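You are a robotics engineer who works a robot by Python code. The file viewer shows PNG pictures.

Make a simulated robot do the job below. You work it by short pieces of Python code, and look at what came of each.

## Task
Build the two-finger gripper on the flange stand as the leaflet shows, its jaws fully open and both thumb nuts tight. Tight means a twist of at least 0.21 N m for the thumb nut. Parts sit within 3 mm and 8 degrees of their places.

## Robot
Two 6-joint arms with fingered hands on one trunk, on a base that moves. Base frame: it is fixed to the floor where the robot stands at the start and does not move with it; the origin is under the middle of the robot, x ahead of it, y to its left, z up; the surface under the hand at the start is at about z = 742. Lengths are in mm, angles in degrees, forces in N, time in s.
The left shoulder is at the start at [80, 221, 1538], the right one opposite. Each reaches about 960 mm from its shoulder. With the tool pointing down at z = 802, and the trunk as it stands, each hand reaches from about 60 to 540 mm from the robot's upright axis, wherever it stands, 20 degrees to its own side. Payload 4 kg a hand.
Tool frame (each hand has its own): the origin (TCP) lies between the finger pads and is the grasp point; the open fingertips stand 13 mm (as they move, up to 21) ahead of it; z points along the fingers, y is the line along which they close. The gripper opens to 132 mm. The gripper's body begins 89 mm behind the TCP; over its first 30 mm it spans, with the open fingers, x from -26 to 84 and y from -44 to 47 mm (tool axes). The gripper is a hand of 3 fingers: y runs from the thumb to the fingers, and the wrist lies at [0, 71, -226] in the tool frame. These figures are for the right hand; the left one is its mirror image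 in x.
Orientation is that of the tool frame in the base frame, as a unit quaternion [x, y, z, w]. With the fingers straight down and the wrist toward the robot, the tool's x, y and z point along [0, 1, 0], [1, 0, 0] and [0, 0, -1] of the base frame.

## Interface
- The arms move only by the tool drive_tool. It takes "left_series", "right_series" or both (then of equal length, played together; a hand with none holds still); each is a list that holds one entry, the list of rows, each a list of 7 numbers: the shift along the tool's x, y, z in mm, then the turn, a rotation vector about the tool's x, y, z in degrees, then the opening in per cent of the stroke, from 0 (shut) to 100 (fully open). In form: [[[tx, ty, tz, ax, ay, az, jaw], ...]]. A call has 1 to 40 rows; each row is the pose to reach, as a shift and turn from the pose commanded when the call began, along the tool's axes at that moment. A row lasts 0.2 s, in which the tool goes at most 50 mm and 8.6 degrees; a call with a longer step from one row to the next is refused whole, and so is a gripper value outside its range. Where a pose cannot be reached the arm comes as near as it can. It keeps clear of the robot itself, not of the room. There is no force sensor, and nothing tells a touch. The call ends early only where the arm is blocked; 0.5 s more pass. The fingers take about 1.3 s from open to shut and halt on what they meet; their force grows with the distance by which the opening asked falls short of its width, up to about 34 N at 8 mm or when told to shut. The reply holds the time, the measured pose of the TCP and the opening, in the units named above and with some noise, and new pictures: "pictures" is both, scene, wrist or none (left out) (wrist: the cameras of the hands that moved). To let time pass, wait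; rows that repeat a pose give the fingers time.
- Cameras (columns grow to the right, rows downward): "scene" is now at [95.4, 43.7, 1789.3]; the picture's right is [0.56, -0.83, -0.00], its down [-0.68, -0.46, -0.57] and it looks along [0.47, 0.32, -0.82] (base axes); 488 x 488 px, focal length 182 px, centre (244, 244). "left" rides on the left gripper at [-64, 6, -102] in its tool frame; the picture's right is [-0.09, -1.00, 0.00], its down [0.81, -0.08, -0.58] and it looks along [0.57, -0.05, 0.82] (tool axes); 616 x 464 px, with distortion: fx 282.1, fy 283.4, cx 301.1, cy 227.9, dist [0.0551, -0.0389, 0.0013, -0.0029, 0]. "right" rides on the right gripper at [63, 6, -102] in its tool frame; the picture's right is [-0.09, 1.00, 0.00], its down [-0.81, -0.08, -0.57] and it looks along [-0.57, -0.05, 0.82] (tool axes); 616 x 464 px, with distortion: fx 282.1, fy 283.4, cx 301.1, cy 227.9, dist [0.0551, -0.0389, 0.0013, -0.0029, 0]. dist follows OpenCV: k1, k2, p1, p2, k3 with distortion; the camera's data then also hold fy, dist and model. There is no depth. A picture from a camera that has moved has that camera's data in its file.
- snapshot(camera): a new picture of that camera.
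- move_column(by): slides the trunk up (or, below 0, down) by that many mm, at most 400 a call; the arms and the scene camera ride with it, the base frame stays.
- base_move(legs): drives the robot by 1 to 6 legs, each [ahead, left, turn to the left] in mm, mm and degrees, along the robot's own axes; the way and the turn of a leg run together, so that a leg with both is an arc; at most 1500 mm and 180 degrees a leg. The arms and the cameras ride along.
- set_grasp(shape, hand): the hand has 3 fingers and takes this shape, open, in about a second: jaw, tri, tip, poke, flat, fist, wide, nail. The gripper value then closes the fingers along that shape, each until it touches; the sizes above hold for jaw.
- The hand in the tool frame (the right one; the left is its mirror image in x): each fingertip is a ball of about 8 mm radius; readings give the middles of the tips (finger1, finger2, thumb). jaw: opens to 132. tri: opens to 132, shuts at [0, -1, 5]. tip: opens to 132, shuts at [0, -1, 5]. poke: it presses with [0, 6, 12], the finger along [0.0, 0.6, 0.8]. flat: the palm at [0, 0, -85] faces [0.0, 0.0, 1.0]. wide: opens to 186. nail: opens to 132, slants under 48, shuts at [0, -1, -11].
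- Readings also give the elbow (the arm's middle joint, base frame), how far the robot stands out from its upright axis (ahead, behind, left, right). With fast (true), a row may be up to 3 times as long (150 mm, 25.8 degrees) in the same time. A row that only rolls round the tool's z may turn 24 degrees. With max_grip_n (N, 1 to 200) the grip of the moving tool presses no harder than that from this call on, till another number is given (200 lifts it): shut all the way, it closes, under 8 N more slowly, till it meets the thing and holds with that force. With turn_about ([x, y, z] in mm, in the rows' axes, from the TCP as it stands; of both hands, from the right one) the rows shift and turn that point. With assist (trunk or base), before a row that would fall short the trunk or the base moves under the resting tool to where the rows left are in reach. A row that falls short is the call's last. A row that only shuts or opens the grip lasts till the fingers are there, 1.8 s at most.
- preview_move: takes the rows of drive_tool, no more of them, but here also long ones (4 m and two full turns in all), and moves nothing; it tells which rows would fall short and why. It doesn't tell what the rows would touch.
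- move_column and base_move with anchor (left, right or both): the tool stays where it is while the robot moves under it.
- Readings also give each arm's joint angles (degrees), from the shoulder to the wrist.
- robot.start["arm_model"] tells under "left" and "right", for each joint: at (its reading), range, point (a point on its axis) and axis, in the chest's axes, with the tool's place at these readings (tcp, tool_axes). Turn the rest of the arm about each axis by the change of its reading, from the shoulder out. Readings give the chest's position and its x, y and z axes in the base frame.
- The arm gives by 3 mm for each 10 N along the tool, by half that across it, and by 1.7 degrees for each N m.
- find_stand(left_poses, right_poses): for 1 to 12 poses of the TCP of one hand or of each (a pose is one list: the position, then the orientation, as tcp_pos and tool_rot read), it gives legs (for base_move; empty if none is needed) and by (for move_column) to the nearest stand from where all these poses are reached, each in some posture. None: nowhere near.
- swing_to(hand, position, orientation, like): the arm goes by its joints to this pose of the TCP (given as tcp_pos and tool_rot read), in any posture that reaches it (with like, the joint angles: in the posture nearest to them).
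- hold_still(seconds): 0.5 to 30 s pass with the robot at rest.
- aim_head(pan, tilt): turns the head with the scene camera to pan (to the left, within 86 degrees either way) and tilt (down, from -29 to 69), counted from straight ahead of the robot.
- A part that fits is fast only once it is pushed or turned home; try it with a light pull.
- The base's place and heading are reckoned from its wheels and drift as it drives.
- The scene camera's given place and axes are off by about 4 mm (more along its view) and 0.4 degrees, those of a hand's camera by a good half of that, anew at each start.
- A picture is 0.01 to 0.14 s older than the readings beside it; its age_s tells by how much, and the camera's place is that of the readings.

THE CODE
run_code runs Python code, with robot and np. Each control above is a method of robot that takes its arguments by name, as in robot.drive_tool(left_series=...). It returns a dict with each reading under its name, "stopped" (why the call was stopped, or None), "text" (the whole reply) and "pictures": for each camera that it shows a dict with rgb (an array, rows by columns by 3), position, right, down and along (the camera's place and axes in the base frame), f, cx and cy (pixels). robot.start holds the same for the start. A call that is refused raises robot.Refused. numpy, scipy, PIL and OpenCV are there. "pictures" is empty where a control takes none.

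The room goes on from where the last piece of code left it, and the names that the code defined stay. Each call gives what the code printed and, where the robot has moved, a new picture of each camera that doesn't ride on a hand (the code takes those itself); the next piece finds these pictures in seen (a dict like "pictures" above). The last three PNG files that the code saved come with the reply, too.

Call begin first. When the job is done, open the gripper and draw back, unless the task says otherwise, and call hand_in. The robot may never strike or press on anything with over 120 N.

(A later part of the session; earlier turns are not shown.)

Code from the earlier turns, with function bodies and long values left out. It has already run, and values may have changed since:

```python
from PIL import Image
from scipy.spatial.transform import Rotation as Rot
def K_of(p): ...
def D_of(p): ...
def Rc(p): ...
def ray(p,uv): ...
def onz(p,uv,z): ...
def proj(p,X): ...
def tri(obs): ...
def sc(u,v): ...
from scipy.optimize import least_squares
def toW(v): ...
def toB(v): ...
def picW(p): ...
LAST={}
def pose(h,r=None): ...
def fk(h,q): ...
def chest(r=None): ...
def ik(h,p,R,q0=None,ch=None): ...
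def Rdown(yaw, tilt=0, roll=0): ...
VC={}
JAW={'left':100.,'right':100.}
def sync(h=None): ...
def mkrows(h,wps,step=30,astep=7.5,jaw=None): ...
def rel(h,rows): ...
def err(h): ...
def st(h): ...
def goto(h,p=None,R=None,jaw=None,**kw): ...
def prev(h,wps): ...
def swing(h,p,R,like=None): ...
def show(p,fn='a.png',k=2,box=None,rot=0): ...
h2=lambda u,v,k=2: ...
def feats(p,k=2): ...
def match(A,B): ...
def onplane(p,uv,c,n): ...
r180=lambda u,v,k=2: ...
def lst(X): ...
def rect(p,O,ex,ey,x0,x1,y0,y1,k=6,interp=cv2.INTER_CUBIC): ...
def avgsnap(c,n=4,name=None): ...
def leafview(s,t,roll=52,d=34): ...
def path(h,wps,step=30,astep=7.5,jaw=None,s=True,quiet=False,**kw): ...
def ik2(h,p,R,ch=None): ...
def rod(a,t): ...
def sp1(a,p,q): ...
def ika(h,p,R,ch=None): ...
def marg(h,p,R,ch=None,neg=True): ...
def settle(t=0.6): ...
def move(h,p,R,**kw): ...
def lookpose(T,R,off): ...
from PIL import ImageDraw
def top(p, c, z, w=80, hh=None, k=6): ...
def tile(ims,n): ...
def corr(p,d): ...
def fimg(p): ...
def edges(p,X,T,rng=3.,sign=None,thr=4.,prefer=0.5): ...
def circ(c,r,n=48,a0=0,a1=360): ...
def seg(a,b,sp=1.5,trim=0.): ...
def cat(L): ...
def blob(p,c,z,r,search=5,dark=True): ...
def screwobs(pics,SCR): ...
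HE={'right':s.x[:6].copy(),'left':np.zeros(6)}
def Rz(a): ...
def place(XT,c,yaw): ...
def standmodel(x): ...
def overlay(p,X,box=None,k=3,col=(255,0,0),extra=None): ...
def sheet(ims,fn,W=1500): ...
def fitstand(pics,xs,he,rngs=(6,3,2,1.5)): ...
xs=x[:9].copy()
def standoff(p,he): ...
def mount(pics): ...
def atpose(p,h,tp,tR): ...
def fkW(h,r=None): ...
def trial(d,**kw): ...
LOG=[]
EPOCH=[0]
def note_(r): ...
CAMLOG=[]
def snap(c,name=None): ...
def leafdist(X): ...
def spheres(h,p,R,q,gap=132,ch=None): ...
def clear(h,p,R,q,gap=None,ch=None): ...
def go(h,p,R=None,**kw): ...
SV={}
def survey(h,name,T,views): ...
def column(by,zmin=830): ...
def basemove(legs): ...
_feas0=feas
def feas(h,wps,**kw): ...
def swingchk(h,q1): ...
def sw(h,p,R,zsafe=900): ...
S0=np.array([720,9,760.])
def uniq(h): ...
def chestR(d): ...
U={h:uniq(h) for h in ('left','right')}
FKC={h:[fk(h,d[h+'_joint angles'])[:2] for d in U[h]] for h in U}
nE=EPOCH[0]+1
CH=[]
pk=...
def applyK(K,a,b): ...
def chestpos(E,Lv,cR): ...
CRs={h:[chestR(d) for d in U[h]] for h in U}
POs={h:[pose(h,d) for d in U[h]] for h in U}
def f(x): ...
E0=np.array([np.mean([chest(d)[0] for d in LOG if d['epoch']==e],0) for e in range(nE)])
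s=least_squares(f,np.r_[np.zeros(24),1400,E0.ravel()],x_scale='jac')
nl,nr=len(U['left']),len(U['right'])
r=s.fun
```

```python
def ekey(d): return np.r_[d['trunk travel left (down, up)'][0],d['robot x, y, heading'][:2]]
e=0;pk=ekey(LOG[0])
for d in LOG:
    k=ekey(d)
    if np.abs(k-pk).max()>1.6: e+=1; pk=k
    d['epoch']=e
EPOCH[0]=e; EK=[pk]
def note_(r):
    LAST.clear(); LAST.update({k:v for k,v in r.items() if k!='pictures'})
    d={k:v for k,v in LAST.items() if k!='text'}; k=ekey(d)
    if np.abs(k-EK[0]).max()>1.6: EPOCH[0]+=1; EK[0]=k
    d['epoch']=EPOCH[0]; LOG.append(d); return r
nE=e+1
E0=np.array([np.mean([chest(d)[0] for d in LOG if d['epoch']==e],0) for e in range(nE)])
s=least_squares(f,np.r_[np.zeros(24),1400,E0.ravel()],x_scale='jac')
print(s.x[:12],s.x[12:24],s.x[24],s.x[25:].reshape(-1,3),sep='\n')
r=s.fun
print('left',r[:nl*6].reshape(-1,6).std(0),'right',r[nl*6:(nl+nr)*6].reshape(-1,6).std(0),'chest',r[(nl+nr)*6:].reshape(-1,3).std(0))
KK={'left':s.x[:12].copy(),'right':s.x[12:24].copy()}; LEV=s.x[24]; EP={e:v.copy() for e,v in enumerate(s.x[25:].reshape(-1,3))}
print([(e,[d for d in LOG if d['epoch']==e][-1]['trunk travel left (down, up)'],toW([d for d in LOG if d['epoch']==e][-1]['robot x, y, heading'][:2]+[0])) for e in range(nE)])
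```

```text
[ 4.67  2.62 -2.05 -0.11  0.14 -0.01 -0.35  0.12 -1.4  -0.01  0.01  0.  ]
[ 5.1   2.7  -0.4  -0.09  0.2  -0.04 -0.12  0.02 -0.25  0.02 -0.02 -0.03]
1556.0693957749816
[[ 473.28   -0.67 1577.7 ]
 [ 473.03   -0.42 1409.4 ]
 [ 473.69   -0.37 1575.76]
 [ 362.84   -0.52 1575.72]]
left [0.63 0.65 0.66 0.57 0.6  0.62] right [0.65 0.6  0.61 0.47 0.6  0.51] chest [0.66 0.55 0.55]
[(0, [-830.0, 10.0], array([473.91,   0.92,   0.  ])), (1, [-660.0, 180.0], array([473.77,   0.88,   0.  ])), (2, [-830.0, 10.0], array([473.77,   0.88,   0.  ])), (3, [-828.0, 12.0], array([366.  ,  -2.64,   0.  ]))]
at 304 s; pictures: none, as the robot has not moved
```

```python
def armrel(h,d):
    a,b=applyK(KK[h],*fk(h,d[h+'_joint angles'])[:2]); cR=chestR(d)
    return chestpos(np.zeros(3),LEV,cR)+cR@a, cR@b
def epochE(e,refit=False):
    if e not in EP or refit:
        S=[];seen_={}
        for d in LOG:
            if d['epoch']!=e: continue
            for k in ('left','right','chest'):
                v=np.array(d[k+'_tcp_pos'] if k!='chest' else d['chest position'])
                if k in seen_ and np.abs(v-seen_[k]).max()<.4: continue
                seen_[k]=v
                S.append(toW(v)-(armrel(k,d)[0] if k!='chest' else chestpos(np.zeros(3),LEV,chestR(d))))
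        EP[e]=np.mean(S,0)
        if refit: print('epoch',e,len(S),EP[e])
    return EP[e]
def est(h,d=None):
    d=d or LOG[-1]; p,R=armrel(h,d); return p+epochE(d['epoch']),R
MT={}
for h in ('left','right'):
    ts=[];rs=[]
    for li,c,cp_,cR_ in CAMLOG:
        if c==h: p,R=est(h,LOG[li]); ts.append(R.T@(cp_-p)); rs.append(R.T@cR_)
    MT[h]=(np.mean(ts,0),Rot.from_matrix(np.array(rs)).mean().as_matrix()); print(h,MT[h][0],np.std(ts,0),len(ts))
def cam(p,he=None):
    h=p['h']; fimg(p); return corr(atpose(p,h,*est(h,p['rd'])),HE[h] if he is None else he)
PINS=lambda x:None
def standmodel(x):
    cu,cv,yaw,zs,a,b,rs,zf,rf=x[:9]
    L=[circ([i*a,j*b,zs],rs,14) for i in (1,-1) for j in (1,-1)]+[circ([0,0,zf],rf,70)]
    return place(cat(L),[cu,cv,0],yaw)
pics=SV['stand']+SV['standL']
x=np.r_[xs,HE['left'],HE['right']]
base=[atpose(p,p['h'],*est(p['h'],p['rd'])) for p in pics]
for p in base: fimg(p)
def cp_(p,x): return corr(p,x[9:15] if p['h']=='left' else x[15:21])
for rng in (10,6,3,2,1.5):
    X,T=standmodel(x); E=[edges(cp_(p,x),X,T,rng) for p in base]
    def f(x):
        X,_=standmodel(x)
        return np.concatenate([((proj(cp_(p,x),X)-m)*n).sum(1)[ok] for p,(m,n,ok) in zip(base,E)])
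    s=least_squares(f,x,loss='soft_l1',f_scale=.4); x=s.x
print(x[:9],x[9:15],x[15:],np.median(np.abs(s.fun)))
X,T=standmodel(x)
for p,(m,n,ok) in zip(base,E):
    pc=cp_(p,x)
    s=least_squares(lambda d:((proj(pc,X+d)-m)*n).sum(1)[ok],np.zeros(3),loss='soft_l1',f_scale=.3)
    print(p['h'],s.x,np.median(np.abs(s.fun)).round(2))
```

```text
left [ -63.27    5.58 -101.  ] [0.69 0.62 0.72] 18
right [  62.82    5.27 -101.58] [0.96 0.67 0.77] 30
[718.17  10.11   0.01 752.    62.84  52.8    4.63 770.23  39.37] [-0.87  0.09 -0.24 -0.07  0.06  0.07] [-0.82 -2.82  2.49  0.25 -0.01  0.39] 0.4332178148057143
right [0.66 0.2  0.69] 0.22
right [-0.13 -0.17  0.68] 0.29
right [-0.22  0.04 -0.09] 0.21
right [-0.09  0.28  0.14] 0.2
right [-0.25 -0.08 -0.06] 0.21
right [ 0.53 -0.28  0.11] 0.29
right [-0.34  0.28 -0.47] 0.24
right [-0.57  0.03 -0.52] 0.27
right [ 0.42  0.27 -0.27] 0.16
right [-0.05 -0.48 -0.56] 0.2
right [-0.03 -0.02 -0.72] 0.18
right [0.22 0.36 0.08] 0.18
left [ 0.35 -0.2   0.65] 0.24
left [-0.13 -0.19  0.03] 0.25
left [-0.4   0.26  0.47] 0.24
left [ 0.05 -0.07 -0.71] 0.19
left [0.26 0.14 0.09] 0.27
left [ 0.59 -0.01  0.51] 0.33
left [-0.61  0.71 -0.31] 0.22
left [-0.11  0.13 -0.16] 0.17
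left [-0.01 -0.3  -0.19] 0.15
left [ 0.07 -0.4  -0.03] 0.24
left [ 0.05  0.9  -0.57] 0.17
left [-0.41  0.1   0.05] 0.29
at 304 s; pictures: none, as the robot has not moved
```

```python
xs=x[:9].copy(); HE={'left':x[9:15].copy(),'right':x[15:21].copy()}
def topim(p,c,z,w,hh=None,k=6,grid=10,yaw=0):
    hh=hh or w; Rr=Rz(yaw)
    im=Image.fromarray(rect(p,[c[0],c[1],z],Rr@[0,-1,0],Rr@[-1,0,0],-w,w,-hh,hh,k)); d=ImageDraw.Draw(im)
    if grid:
        for a in np.arange(-(w//grid)*grid,w+.1,grid):
            for b in np.arange(-(hh//grid)*grid,hh+.1,grid):
                X=(a+w)*k-.5;Y=(b+hh)*k-.5; s_=5 if a==0 and b==0 else 1.5
                d.line([X-s_,Y,X+s_,Y],fill=(255,0,255)); d.line([X,Y-s_,X,Y+s_],fill=(255,0,255))
    return im
PL=[cam(p) for p in SV['plate']]
sheet([topim(p,[620,-345],754,75,45,k=5) for p in PL],'a.png',1510)
sheet([topim(cam(p),xs[:2],777,42,42,k=5) for p in (SV['stand'][0],SV['stand'][4],SV['stand'][6],SV['standL'][1],SV['standL'][4],SV['standL'][6])],'b.png')
```

```text
at 304 s; pictures: a.png, b.png
```

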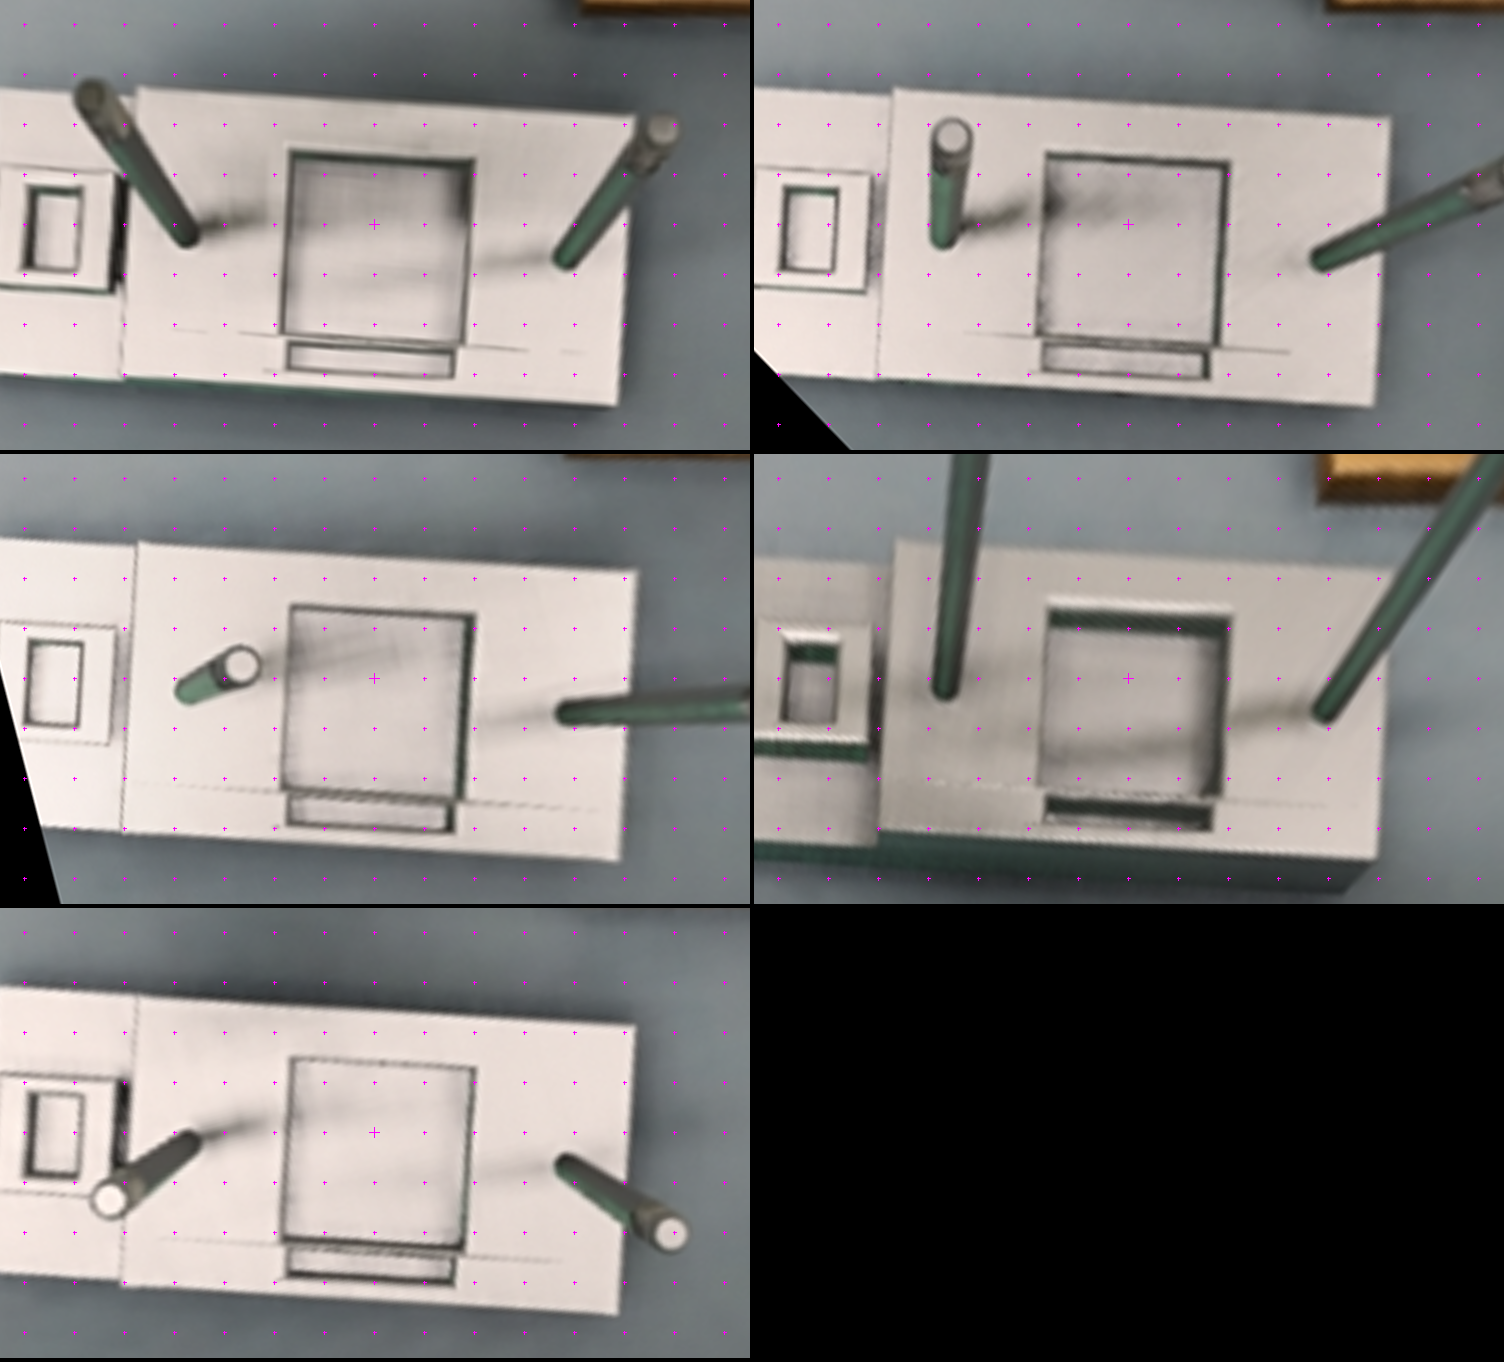

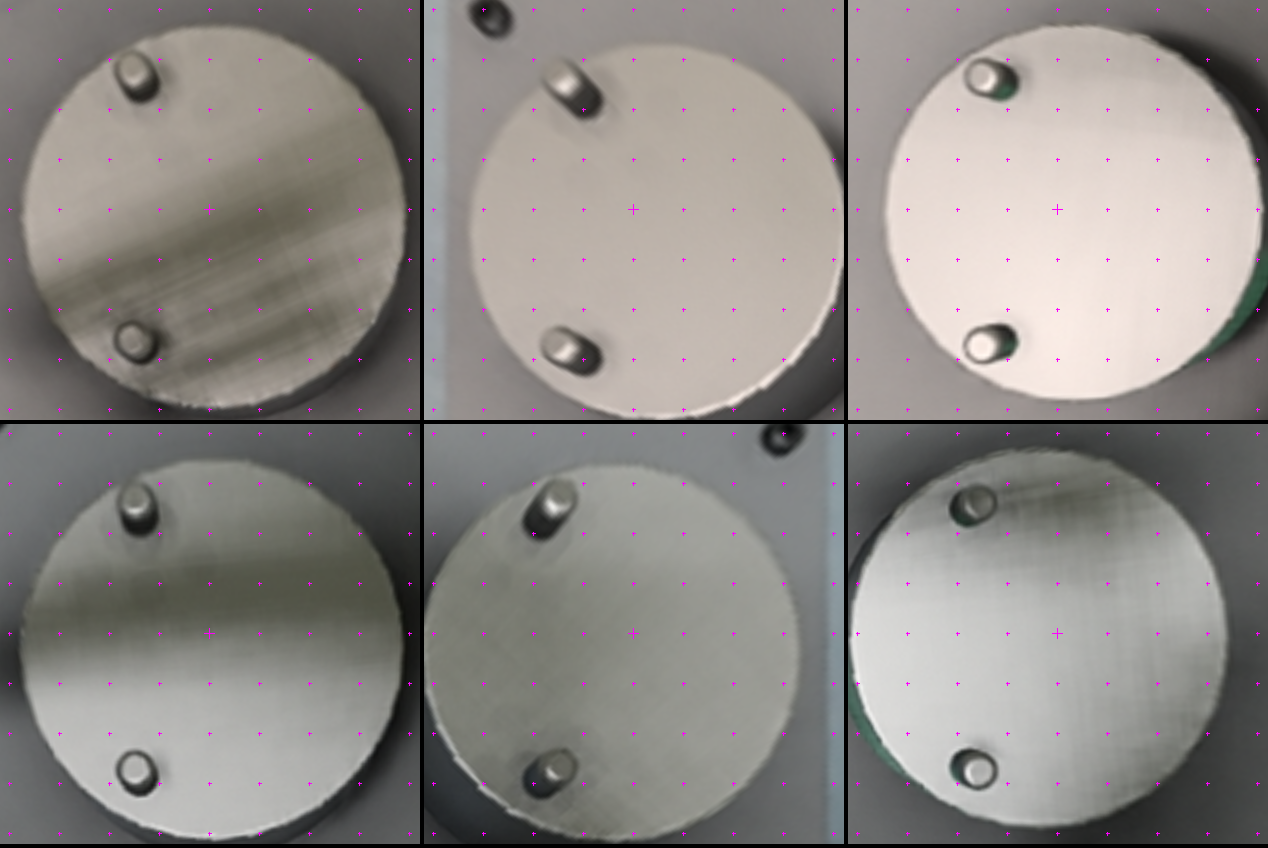

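```python
def poly(pts,z,sp=2.,trim=1.,closed=True,skip=()):
    pts=[np.r_[p[0],p[1],z if len(p)<3 else p[2]] for p in pts]; n=len(pts)
    return cat([seg(pts[i],pts[(i+1)%n],sp,trim) for i in range(n if closed else n-1) if i not in skip])
def box(x0,x1,y0,y1,z,n=10,trim=1.,skip=()): return poly([(x0,y0),(x1,y0),(x1,y1),(x0,y1)],z,-n,trim,skip=skip)
def posed(XT,v):
    R=Rot.from_euler('ZYX',[v.get('yaw',0),v.get('ry',0),v.get('rx',0)],degrees=True).as_matrix()
    return XT[0]@R.T+np.array([v['x'],v['y'],v['z']]), XT[1]@R.T
def fit(model,v,free,pics,rngs=(5,3,2,1.5),prior=None,mask=None,thr=4.,verbose=True,shift=False,sign=None):
    v=dict(v); v0=dict(v); prior=prior or {}; nf=len(free); sh=np.zeros((len(pics),3))
    def mk(x): w=dict(v); w.update(zip(free,map(float,x[:nf]))); return w
    for rng in rngs:
        X,T=posed(model(v),v); E=[]
        for i,p in enumerate(pics):
            m,n,ok=edges(p,X+sh[i],T,rng,thr=thr,sign=sign)
            if mask is not None: ok&=mask(p,X,m)
            E.append((m,n,ok))
        def f(x):
            w=mk(x); X,_=posed(model(w),w); S=x[nf:].reshape(-1,3) if shift else sh
            r=[((proj(p,X+S[i])-m)*n).sum(1)[ok] for i,(p,(m,n,ok)) in enumerate(zip(pics,E))]
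            r=np.concatenate(r); r=np.sign(r)*.4*np.sqrt(np.log1p((r/.4)**2)) if rng<=2 else np.sign(r)*np.sqrt(2*.25*(np.sqrt(1+(r/.5)**2)-1))
            return np.r_[r,[(w[k]-v0[k])/s_ for k,s_ in prior.items()],x[nf:]/.4]
        s=least_squares(f,np.r_[[v[k] for k in free],sh.ravel() if shift else []]); v=mk(s.x)
        if shift: sh=s.x[nf:].reshape(-1,3)
    X,_=posed(model(v),v); r=np.concatenate([((proj(p,X+sh[i])-m)*n).sum(1)[ok] for i,(p,(m,n,ok)) in enumerate(zip(pics,E))])
    if verbose: print({k:round(v[k],2) for k in free},'n',len(r),'med',np.median(np.abs(r)).round(2),'inl',(np.abs(r)<.6).mean().round(2))
    return v
def ov(model,v,pics,fn='a.png',k=3,W=1500,extra=None,box=None):
    X,_=posed(model(v),v); ims=[overlay(p,X,k=k,extra=extra,box=box) for p in pics]
    if fn: sheet(ims,fn,W)
    return ims
def m_plate(v):
    L,W=v['L']/2,v['W']/2
    return cat([box(-L,L,-W,W,0,24,2,skip=(3,)),box(-v['pk'],v['pk'],-v['pk'],v['pk'],0,10,2),
      poly([(-L-2,W),(-v['TL'],W),(-v['TL'],-W),(-L-2,-W)],v['tz'],-10,2,closed=False),
      circ([v['rd'],0,v['rz']],v['rr'],12),circ([-v['rd'],0,v['rz']],v['rr'],12)])
a,_=tri([(PL[0],h2(760,292)),(PL[1],h2(704,205))]); b,_=tri([(PL[0],h2(481,306)),(PL[1],h2(499,393))]); print(a,b)
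vp=dict(x=615.3,y=-345.5,z=754,yaw=-93.4,L=100,W=58,pk=18.5,TL=80,tz=-5,rd=38,rz=a[2]-754,rr=2.2)
vp=fit(m_plate,vp,['x','y','z','yaw','L','W','pk','TL','tz','rd','rz','rr'],PL,shift=True)
ov(m_plate,vp,[PL[i] for i in (0,1,3,4)],k=3)
```

```text
[ 617.41 -308.05  828.64] [ 612.13 -381.62  833.45]
{'x': 615.49, 'y': -345.59, 'z': 754.21, 'yaw': -93.35, 'L': 99.87, 'W': 57.77, 'pk': 18.64, 'TL': 79.93, 'tz': -5.13, 'rd': 37.88, 'rz': 75.74, 'rr': 1.98} n 790 med 0.18 inl 0.9
at 304 s; pictures: a.png
```

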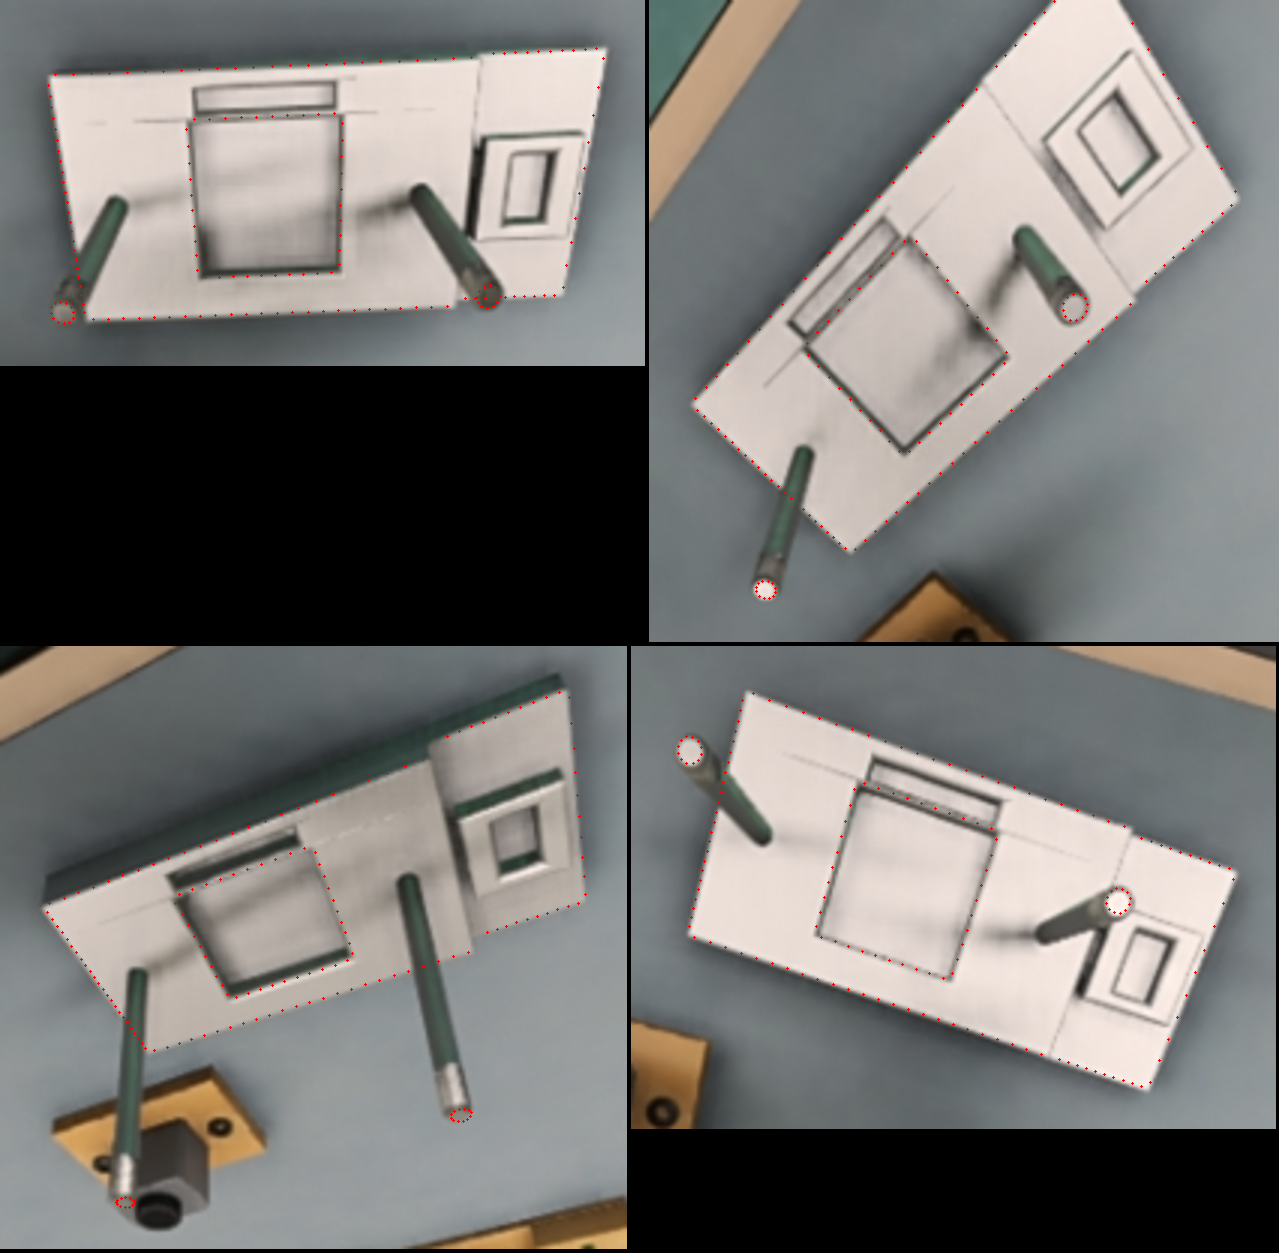

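```python
def sync(h=None):
    for k in ([h] if h else ['left','right']): VC[k]=est(k)
def err(h):
    p,R=est(h); return p-VC[h][0], np.degrees(Rot.from_matrix(R@VC[h][1].T).as_rotvec())
def st(h):
    p,R=est(h); e,a=err(h)
    print(h,'p',p,'err',e,a,'gap',LAST[h+'_finger_gap'],'q',np.round(LAST[h+'_joint angles']).astype(int))
def grip(h,j,n=1,**kw):
    rows=[[0,0,0,0,0,0,float(j)]]*n
    r=note_(robot.drive_tool(**{h+'_series':[rows]},pictures='none',**kw)); JAW[h]=float(j)
    if r['stopped']: print(r['text'])
    return LAST[h+'_finger_gap'],np.array(LAST[h+'_fingertips'])
def shape(h,s):
    note_(robot.set_grasp(shape=s,hand=h)); JAW[h]=100.
def aimcam(h,T,az,el,dist,px=(300,130),rollang=0):
    # camera at azimuth az / elevation el from target; target shows at pixel px; hand is above the line of sight
    t,Rm=MT[h]; dc=np.array([(px[0]-301.1)/282.1,(px[1]-227.9)/283.4,1.]); dc/=np.linalg.norm(dc); dt=Rm@dc
    a,e=np.radians([az,el]); dw=-np.array([np.cos(e)*np.cos(a),np.cos(e)*np.sin(a),np.sin(e)])
    side=np.array([-np.sin(a),np.cos(a),0]); yw=side if h=='left' else -side
    yw=-yw
    yw=Rot.from_rotvec(dw*np.radians(rollang)).apply(yw)
    R=Rot.align_vectors([dw,yw],[dt,[0,1,0]],weights=[1000,1])[0].as_matrix()
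    return np.array(T,float)-dw*dist-R@t,R
go('left',[690,200,950],Rdown(210))
go('right',[700,-100,900],Rdown(180))
P,R=aimcam('left',[700,-100,920],90,15,230); print(P,R,feas('left',[(P,R)]),marg('left',P,R))
for sh in ['jaw','tri','tip','nail']:
    shape('right',sh)
    for j in (100,70,50,35,25,15,8,0):
        g,t=grip('right',j); print(sh,j,g,t.ravel())
```

```text
left p [691.49 199.01 951.77] err [ 1.49 -0.99  1.77] [-0.23  0.18 -0.37] gap 131.7 q [ -16  -28    0  116  -31  -62 -125]
right p [ 700.69 -100.96  900.39] err [ 0.69 -0.96  0.39] [ 0.38  0.19 -0.32] gap 131.9 q [ -33  -23    0  104  -27  -50 -135]
[696.89  20.   917.99] [[ 0.01  1.    0.02]
 [-0.02  0.02 -1.  ]
 [-1.    0.01  0.02]] -99 (-99, None)
jaw 100 131.9 [ 12.   74.7   4.7 -12.1  74.3   4.5   0.1 -74.9   3.5]
jaw 70 91.0 [ 12.9  53.1   6.4 -12.3  52.6   6.    0.3 -53.7   5.1]
jaw 50 65.1 [ 12.   39.5   5.2 -12.2  40.2   4.9  -0.7 -42.    4.1]
jaw 35 46.3 [ 11.3  29.7   4.8 -11.6  28.5   6.    0.1 -31.9   4. ]
jaw 25 32.3 [ 12.3  24.3   5.4 -12.4  23.9   5.8   0.  -25.7   3.3]
jaw 15 18.7 [ 12.   14.4   4.4 -13.1  13.7   4.5   0.2 -12.7   1.9]
jaw 8 10.4 [ 12.   13.4   5.5 -11.5  13.1   5.5  -0.1 -13.7   2.9]
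jaw 0 0.1 [ 12.1  -2.5   0.6 -11.6  -2.4   1.4   0.    2.8  -0.3]
tri 100 131.8 [ 11.5  74.5   4.9 -12.1  73.8   5.3   0.  -74.9   3.9]
tri 70 91.2 [ 12.   53.6   4.4 -12.3  54.    4.9  -0.7 -55.    4.6]
tri 50 65.7 [ 11.5  40.5   5.5 -12.2  41.2   5.1   0.  -42.6   4.1]
tri 35 42.5 [ 11.2  28.9   4.7 -12.2  29.1   5.6  -0.4 -28.    2.4]
tri 25 32.1 [ 11.5  23.5   4.6 -11.8  24.    4.7  -0.3 -24.4   3.8]
tri 15 18.5 [ 11.9  17.8   4.8 -12.2  18.5   5.2   0.3 -16.8   4. ]
tri 8 10.2 [ 11.8  12.    4.4 -11.6  12.4   5.1   0.1 -11.8   3.3]
tri 0 0.0 [ 11.5  -2.    2.8 -12.   -2.4   2.4  -0.5   2.2  -0.8]
tip 100 132.0 [ 11.9  73.2   6.1 -11.7  73.9   4.8  -0.2 -75.6   3.9]
tip 70 90.9 [ 12.4  54.7   4.8 -11.3  53.5   5.4   0.2 -55.3   3.6]
tip 50 65.1 [ 12.6  40.6   4.7 -11.8  40.9   5.3   0.4 -41.7   4.4]
tip 35 39.0 [ 12.5  24.7   3.7 -12.2  26.6   3.5  -0.2 -24.6   1.9]
tip 25 33.9 [ 11.9  23.3   5.4 -12.   23.6   5.2  -0.3 -24.1   3.7]
tip 15 17.8 [ 12.1  15.9   4.6 -11.8  15.3   4.7   0.  -16.5   3.9]
tip 8 10.9 [ 11.6  12.8   5.  -11.6  12.3   4.3   0.1 -12.2   2.9]
tip 0 0.0 [ 11.8   0.8   2.5 -11.7  -0.1   1.7  -0.3   3.3  -1.6]
nail 100 130.8 [ 12.3  73.6   4.7 -12.   73.8   5.1  -0.9 -75.5   4.1]
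nail 70 90.2 [ 12.   54.1   5.4 -12.   53.4   4.9   0.5 -55.5   4.8]
nail 50 66.0 [ 11.8  39.9   1.9 -12.3  40.9   1.8   0.6 -41.5   0.1]
nail 35 46.1 [ 11.3  31.2 -10.6 -11.2  30.6 -10.5  -0.4 -32.  -12. ]
nail 25 33.0 [ 11.7  24.1 -11.1 -12.   24.4 -11.    0.  -24.8 -11.6]
nail 15 19.6 [ 12.1  17.2 -11.8 -11.4  18.2 -10.7  -0.3 -18.5 -12.5]
nail 8 10.6 [ 12.2  12.2 -11.1 -12.5  12.9 -11.8   0.  -15.  -12.8]
nail 0 0.4 [ 11.6   1.3 -13.9 -11.8   1.7 -13.4   0.    0.  -17.4]
at 349 s; pictures: scene
```

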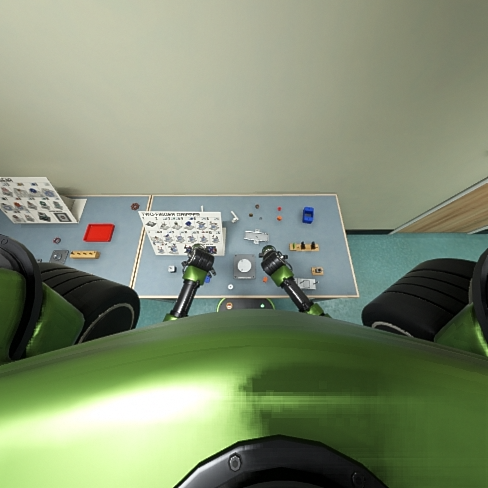

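```python
def aimcam(h,T,az,el,dist,px=(300,130),rollang=0):
    t,Rm=MT[h]; dc=np.array([(px[0]-301.1)/282.1,(px[1]-227.9)/283.4,1.]); dc/=np.linalg.norm(dc); dt=Rm@dc
    a,e=np.radians([az,el]); dw=-np.array([np.cos(e)*np.cos(a),np.cos(e)*np.sin(a),np.sin(e)])
    side=np.array([-np.sin(a),np.cos(a),0]); yw=side if h=='left' else -side
    yw=Rot.from_rotvec(dw*np.radians(rollang)).apply(yw)
    R=Rot.align_vectors([dw,yw],[dt,[0,1,0]],weights=[1000,1])[0].as_matrix()
    return np.array(T,float)-dw*dist-R@t,R
P,R=aimcam('left',[700,-100,905],90,5,190,px=(300,170)); print(P,R,feas('left',[(P,R)]),marg('left',P,R))
go('left',P,R); settle()
ims=[]
tp,tR=est('right')
def toolview(p,h,w=60,z0=-70,z1=25,k=5):
    tp,tR=est(h); im=Image.fromarray(rect(p,tp,tR[:,1],tR[:,2],-w,w,z0,z1,k)); d=ImageDraw.Draw(im)
    for a in range(-w,w+1,10):
        for b in range(z0,z1+1,10):
            X=(a+w)*k;Y=(b-z0)*k; s_=5 if a==0 and b==0 else 1.5
            d.line([X-s_,Y,X+s_,Y],fill=(255,0,255)); d.line([X,Y-s_,X,Y+s_],fill=(255,0,255))
    return im
for sh,js in [('nail',(22,10)),('jaw',(44,22,10)),('tip',(10,))]:
    shape('right',sh)
    for j in js:
        grip('right',j); settle(1); print(sh,j,LAST['right_finger_gap'],LAST['right_fingertips']); ims.append(toolview(cam(avgsnap('left',2)),'right',k=4))
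sheet(ims,'a.png'); show(snap('left'),'b.png',rot=180); show(snap('right'),'c.png')
```

```text
[701.71 -29.79 929.01] [[-0.01 -1.   -0.03]
 [-0.48  0.03 -0.88]
 [ 0.88  0.   -0.48]] -98 (np.float64(22.22142145986902), array([-13.78, -20.14,   0.  ,  86.04,  87.58, -31.81, 149.78]))
Traceback (most recent call last):
  File "code42", line 10, in <module>
    go('left',P,R); settle()
    ~~^^^^^^^^^^^^
  File "code26", line 42, in go
    m=feas(h,[(p,R)]); assert m>0.5,('infeasible',m)
                              ^^^^^
AssertionError: ('infeasible', -98)
at 349 s; pictures: none, as the robot has not moved
```

```python
def findview(h,T,opts,px=(300,170),via=None):
    for az,el,dist,ro in opts:
        P,R=aimcam(h,T,az,el,dist,px,ro); m=feas(h,([via] if via else [])+[(P,R)])
        print((az,el,dist,ro),P,round(m,1))
        if m>3: return P,R
P,R=findview('left',[700,-100,905],[(90,10,200,20),(90,10,200,-20),(90,20,200,0),(105,15,200,0),(105,15,200,20),(120,15,200,0)])
go('left',P,R); settle()
ims=[]
def toolview(p,h,w=60,z0=-70,z1=25,k=5):
    tp,tR=est(h); im=Image.fromarray(rect(p,tp,tR[:,1],tR[:,2],-w,w,z0,z1,k)); d=ImageDraw.Draw(im)
    for a in range(-w,w+1,10):
        for b in range(z0,z1+1,10):
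            X=(a+w)*k;Y=(b-z0)*k; s_=5 if a==0 and b==0 else 1.5
            d.line([X-s_,Y,X+s_,Y],fill=(255,0,255)); d.line([X,Y-s_,X,Y+s_],fill=(255,0,255))
    return im
for sh,js in [('nail',(22,10)),('jaw',(44,22,10)),('tip',(10,))]:
    shape('right',sh)
    for j in js:
        grip('right',j); settle(1); print(sh,j,LAST['right_finger_gap'],LAST['right_fingertips']); ims.append(toolview(cam(avgsnap('left',2)),'right',k=4))
sheet(ims,'a.png'); show(snap('left'),'b.png',rot=180); show(snap('right'),'c.png')
```

```text
(90, 10, 200, 20) [695.52 -22.22 936.3 ] -98
(90, 10, 200, -20) [707.7  -22.01 935.14] 8.0
left p [709.05 -20.84 932.46] err [ 1.35  1.17 -2.69] [-0.02 -0.14 -0.02] gap 131.7 q [ -13  -18    0   91   50  -41 -164]
nail 22 28.9 [[12.5, 22.4, -10.7], [-11.0, 21.4, -10.8], [0.9, -23.5, -12.6]]
nail 10 13.0 [[12.4, 14.7, -10.7], [-11.5, 13.5, -11.1], [-0.3, -15.1, -11.6]]
jaw 44 57.7 [[11.7, 36.7, 4.8], [-12.5, 36.7, 4.7], [-0.4, -37.8, 4.1]]
jaw 22 28.7 [[12.3, 22.2, 5.0], [-12.2, 21.8, 4.9], [-0.2, -24.4, 4.5]]
jaw 10 12.7 [[11.8, 14.3, 5.2], [-12.0, 13.9, 5.2], [0.4, -15.4, 3.8]]
tip 10 11.8 [[12.0, 13.6, 4.7], [-12.2, 14.0, 4.8], [0.0, -15.6, 3.6]]
at 375 s; pictures: scene, a.png, b.png, c.png
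```

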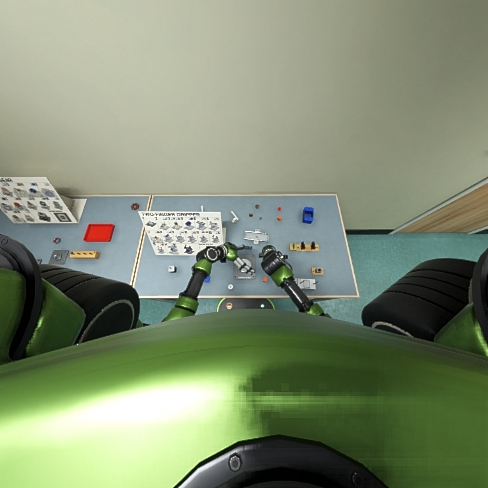

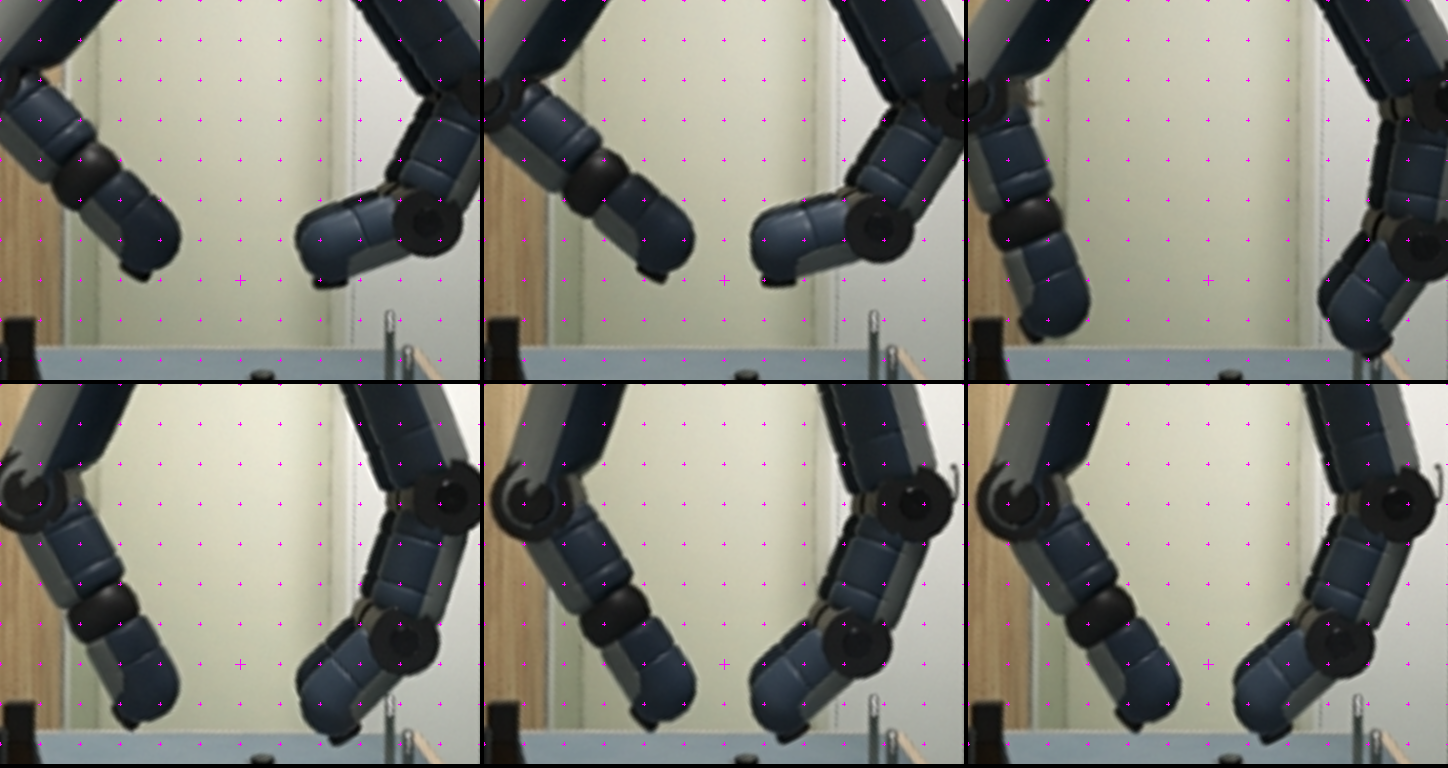

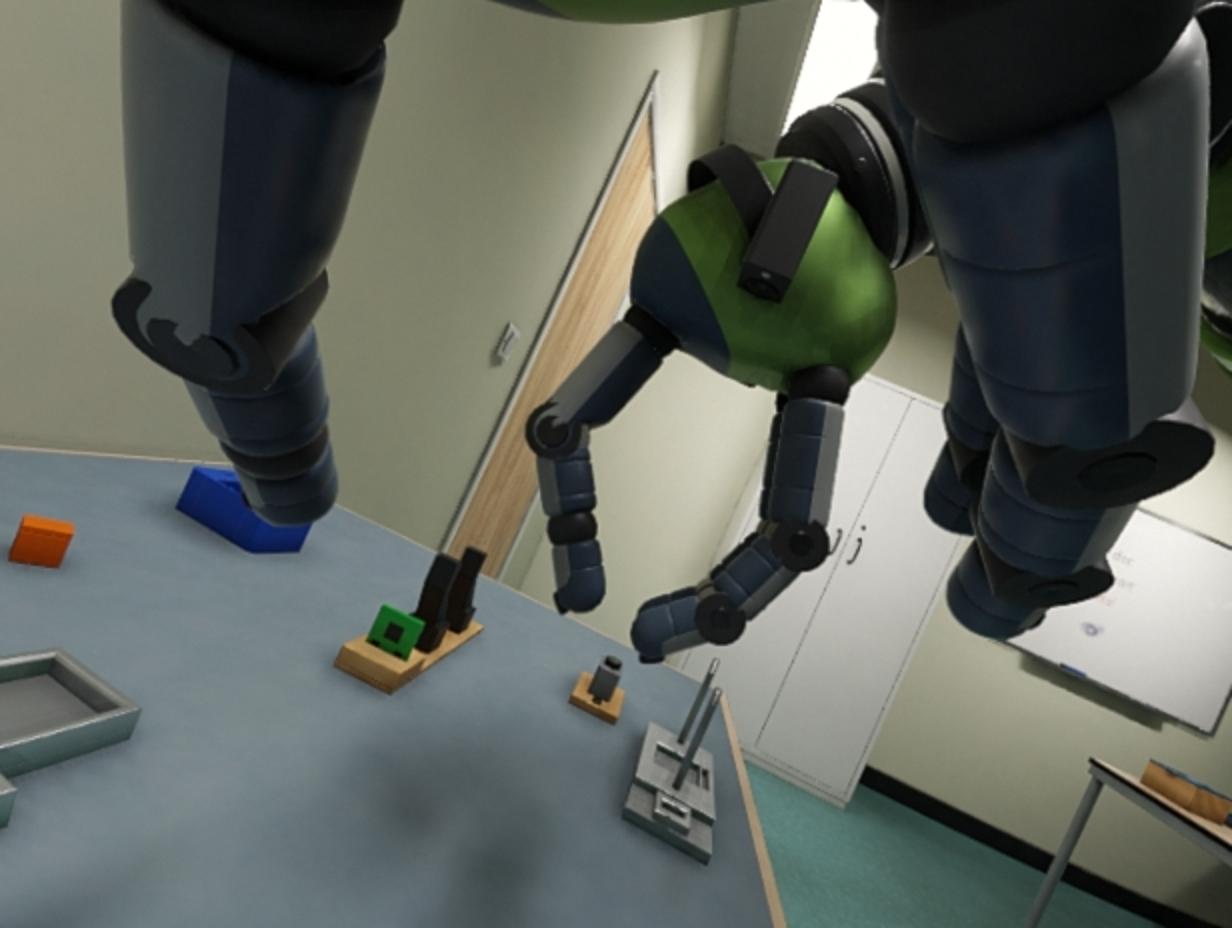

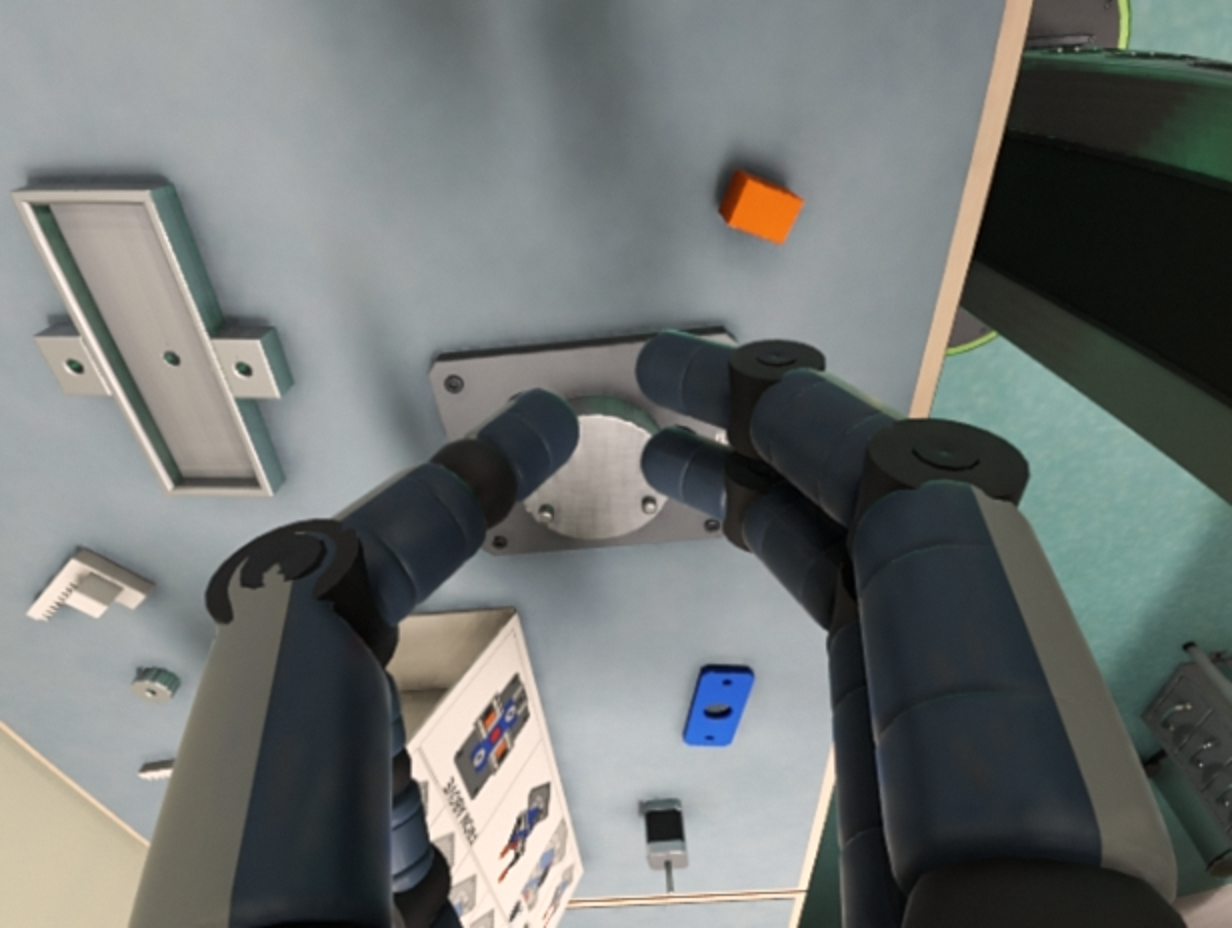

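```python
shape('right','jaw'); grip('right',50)
go('left',[690,60,960],Rdown(200,0,-20))
go('right',[730,-220,775],Rdown(180))
P,R=findview('left',[730,-220,750],[(100,25,230,-20),(100,25,230,0),(110,30,230,0),(110,30,230,-20)])
go('left',P,R)
def probe(h,z0,z1,dz,lim=1.5,xy=None,verbose=True):
    sync(h); p,R=VC[h]; p=p.copy()
    if xy is not None: p[:2]=xy
    for z in np.arange(z0,z1-1e-6,-abs(dz)):
        p[2]=z; goto(h,p.copy(),R,s=False,quiet=True,step=8); settle(.5); e,a=err(h); t=np.array(LAST[h+'_fingertips'])
        if verbose: print(round(z,1),e,a,LAST[h+'_finger_gap'],t[:,2])
        if e[2]>lim: break
probe('right',764,750,1.5,lim=2.2)
p=cam(avgsnap('left',2)); toolview(p,'right',k=8,z0=-40,z1=30).save('a.png')
```

```text
left p [690.21  56.15 961.58] err [ 0.21 -3.85  1.58] [-0.79 -0.01 -0.16] gap 131.7 q [ -51   -8    0  100  -44  -94 -118]
Traceback (most recent call last):
  File "code44", line 4, in <module>
    go('right',[730,-220,775],Rdown(180))
    ~~^^^^^^^^^^^^^^^^^^^^^^^^^^^^^^^^^^^
  File "code26", line 42, in go
    m=feas(h,[(p,R)]); assert m>0.5,('infeasible',m)
                              ^^^^^
AssertionError: ('infeasible', np.float64(-4.851904988219758))
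at 381 s; pictures: scene
```

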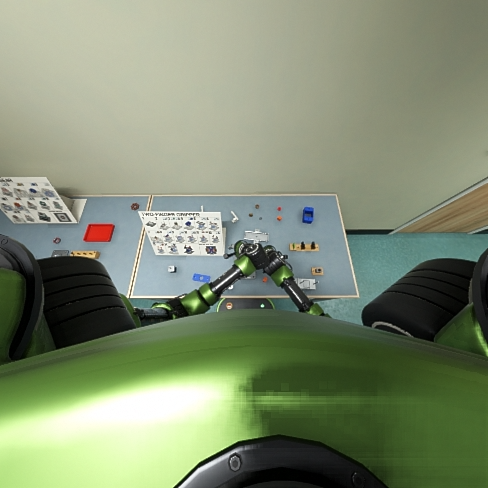

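```python
go('right',[730,-220,850],Rdown(150))
go('right',[730,-220,772],Rdown(150))
P,R=findview('left',[730,-220,750],[(90,25,250,-20),(100,25,250,-20),(100,25,250,0),(110,30,250,0),(110,30,250,-20)])
go('left',P,R)
def probe(h,z0,z1,dz,lim=1.5,xy=None,verbose=True):
    sync(h); p,R=VC[h]; p=p.copy()
    if xy is not None: p[:2]=xy
    for z in np.arange(z0,z1-1e-6,-abs(dz)):
        p[2]=z; goto(h,p.copy(),R,s=False,quiet=True,step=8); settle(.5); e,a=err(h); t=np.array(LAST[h+'_fingertips'])
        if verbose: print(round(z,1),e,a,LAST[h+'_finger_gap'],t[:,2])
        if e[2]>lim: break
probe('right',764,750,1.5,lim=2.2)
p=cam(avgsnap('left',2)); toolview(p,'right',k=8,z0=-40,z1=30).save('a.png')
```

```text
right p [ 732.15 -218.05  849.98] err [ 2.15  1.95 -0.02] [-0.12 -0.12  0.09] gap 65.2 q [ -10  -19    0   93  -35  -46 -122]
right p [ 730.3  -220.69  772.72] err [ 0.3  -0.69  0.72] [-0.2  -0.18  0.07] gap 65.2 q [ -10  -13    0   74  -45  -36 -109]
(90, 25, 250, -20) [ 737.7  -107.16  820.43] 26.7
left p [ 738.29 -106.11  823.36] err [0.59 1.04 2.93] [ 0.14  0.04 -0.01] gap 131.7 q [ -35    0    0   63   14  -23 -128]
764.0 [-1.22  0.31 -0.71] [-0.02  0.08 -0.05] 65.2 [5.1 5.4 4.1]
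762.5 [-1.01 -0.23  0.27] [-0.07  0.1  -0.04] 65.2 [5.1 5.4 4.1]
761.0 [-1.23  0.89 -0.33] [ 0.02  0.09 -0.03] 65.2 [5.1 5.4 4.1]
759.5 [-0.09  0.47  0.29] [-0.02 -0.05  0.04] 65.2 [5.1 5.4 4.1]
758.0 [0.62 0.05 0.15] [-0.05 -0.01 -0.  ] 65.2 [5.1 5.4 4.1]
756.5 [-0.82  0.19  0.2 ] [-0.08  0.05  0.02] 65.2 [5.1 5.4 4.1]
755.0 [0.04 0.85 1.25] [0.08 0.28 0.18] 65.2 [5.1 5.4 4.1]
753.5 [0.75 0.42 3.01] [0.23 0.38 0.14] 65.6 [5.1 5.4 4.1]
at 395 s; pictures: scene, a.png
```

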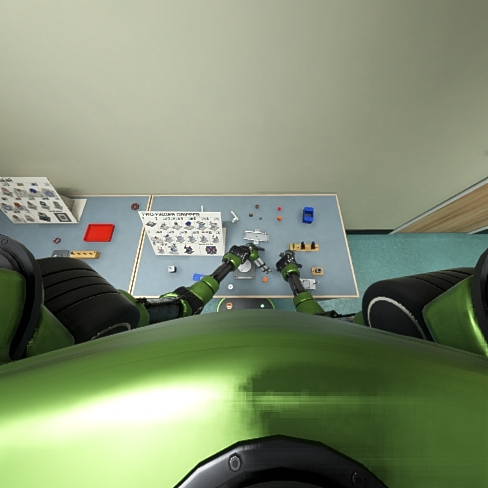

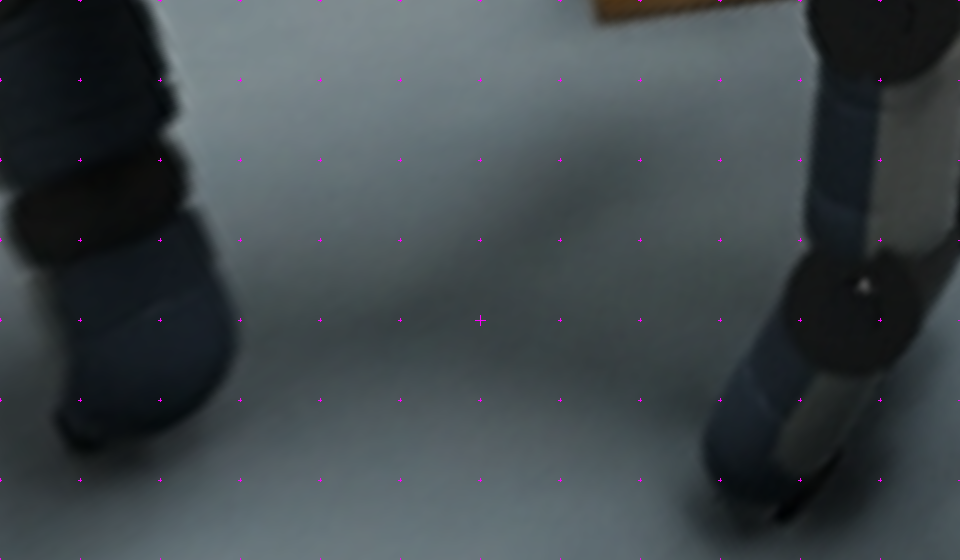

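```python
def fine(h,p,R,tol=.45,n=4,step=10,**kw):
    p=np.array(p,float)
    for i in range(n):
        goto(h,p,R,quiet=True,step=step,**kw); settle(.5); e,a=err(h)
        if np.linalg.norm(e)<tol and np.linalg.norm(a)<.3: break
    print(h,'at',est(h)[0],'err',e,a,'tries',i+1)
go('right',[730,-220,860],Rdown(150))
go('left',[700,100,930],Rdown(210,0,0))
grip('right',60)
go('right',[640,-330,880],Rdown(60))
def gpose(v,off,dyaw,tilt=0,roll=0):
    return np.array([v['x'],v['y'],v['z']])+Rz(v['yaw'])@np.array(off,float), Rdown(v['yaw']+dyaw,tilt,roll)
Pg,Rg=gpose(vp,(-5,0,2.3),90,0.8); print(Pg,Rg[:,1])
print(feas('right',[(Pg+[0,0,100],Rg),(Pg,Rg)]))
go('right',Pg+[0,0,95],Rg); settle()
p=cam(avgsnap('right',3)); v=fit(m_plate,vp,['x','y','yaw'],[p]); ov(m_plate,v,[p],k=2,box=(0,0,616,464))
```

```text
right p [ 728.69 -219.4   857.84] err [-1.31  0.6  -2.16] [-0.2  -0.21  0.1 ] gap 66.2 q [ -10  -20    0   95  -34  -47 -123]
left p [699.9  100.76 926.08] err [-0.1   0.76 -3.92] [-0.37 -0.    0.28] gap 131.7 q [ -38  -20    0  106  -38  -74 -104]
right p [ 638.67 -329.49  878.99] err [-1.33  0.51 -1.01] [ 0.36 -0.42 -0.18] gap 79.0 q [ 12 -20   0  99 -37 -92 -68]
[ 615.78 -340.6   756.51] [ 1.   -0.06 -0.01]
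1.461418755161148
right p [ 616.32 -340.38  851.79] err [0.54 0.22 0.27] [-0.25  0.17  0.12] gap 79.0 q [  26  -13    0   88  -16 -113  -24]
{'x': 615.35, 'y': -346.04, 'yaw': -93.28} n 155 med 0.19 inl 0.96
at 405 s; pictures: scene, a.png
```

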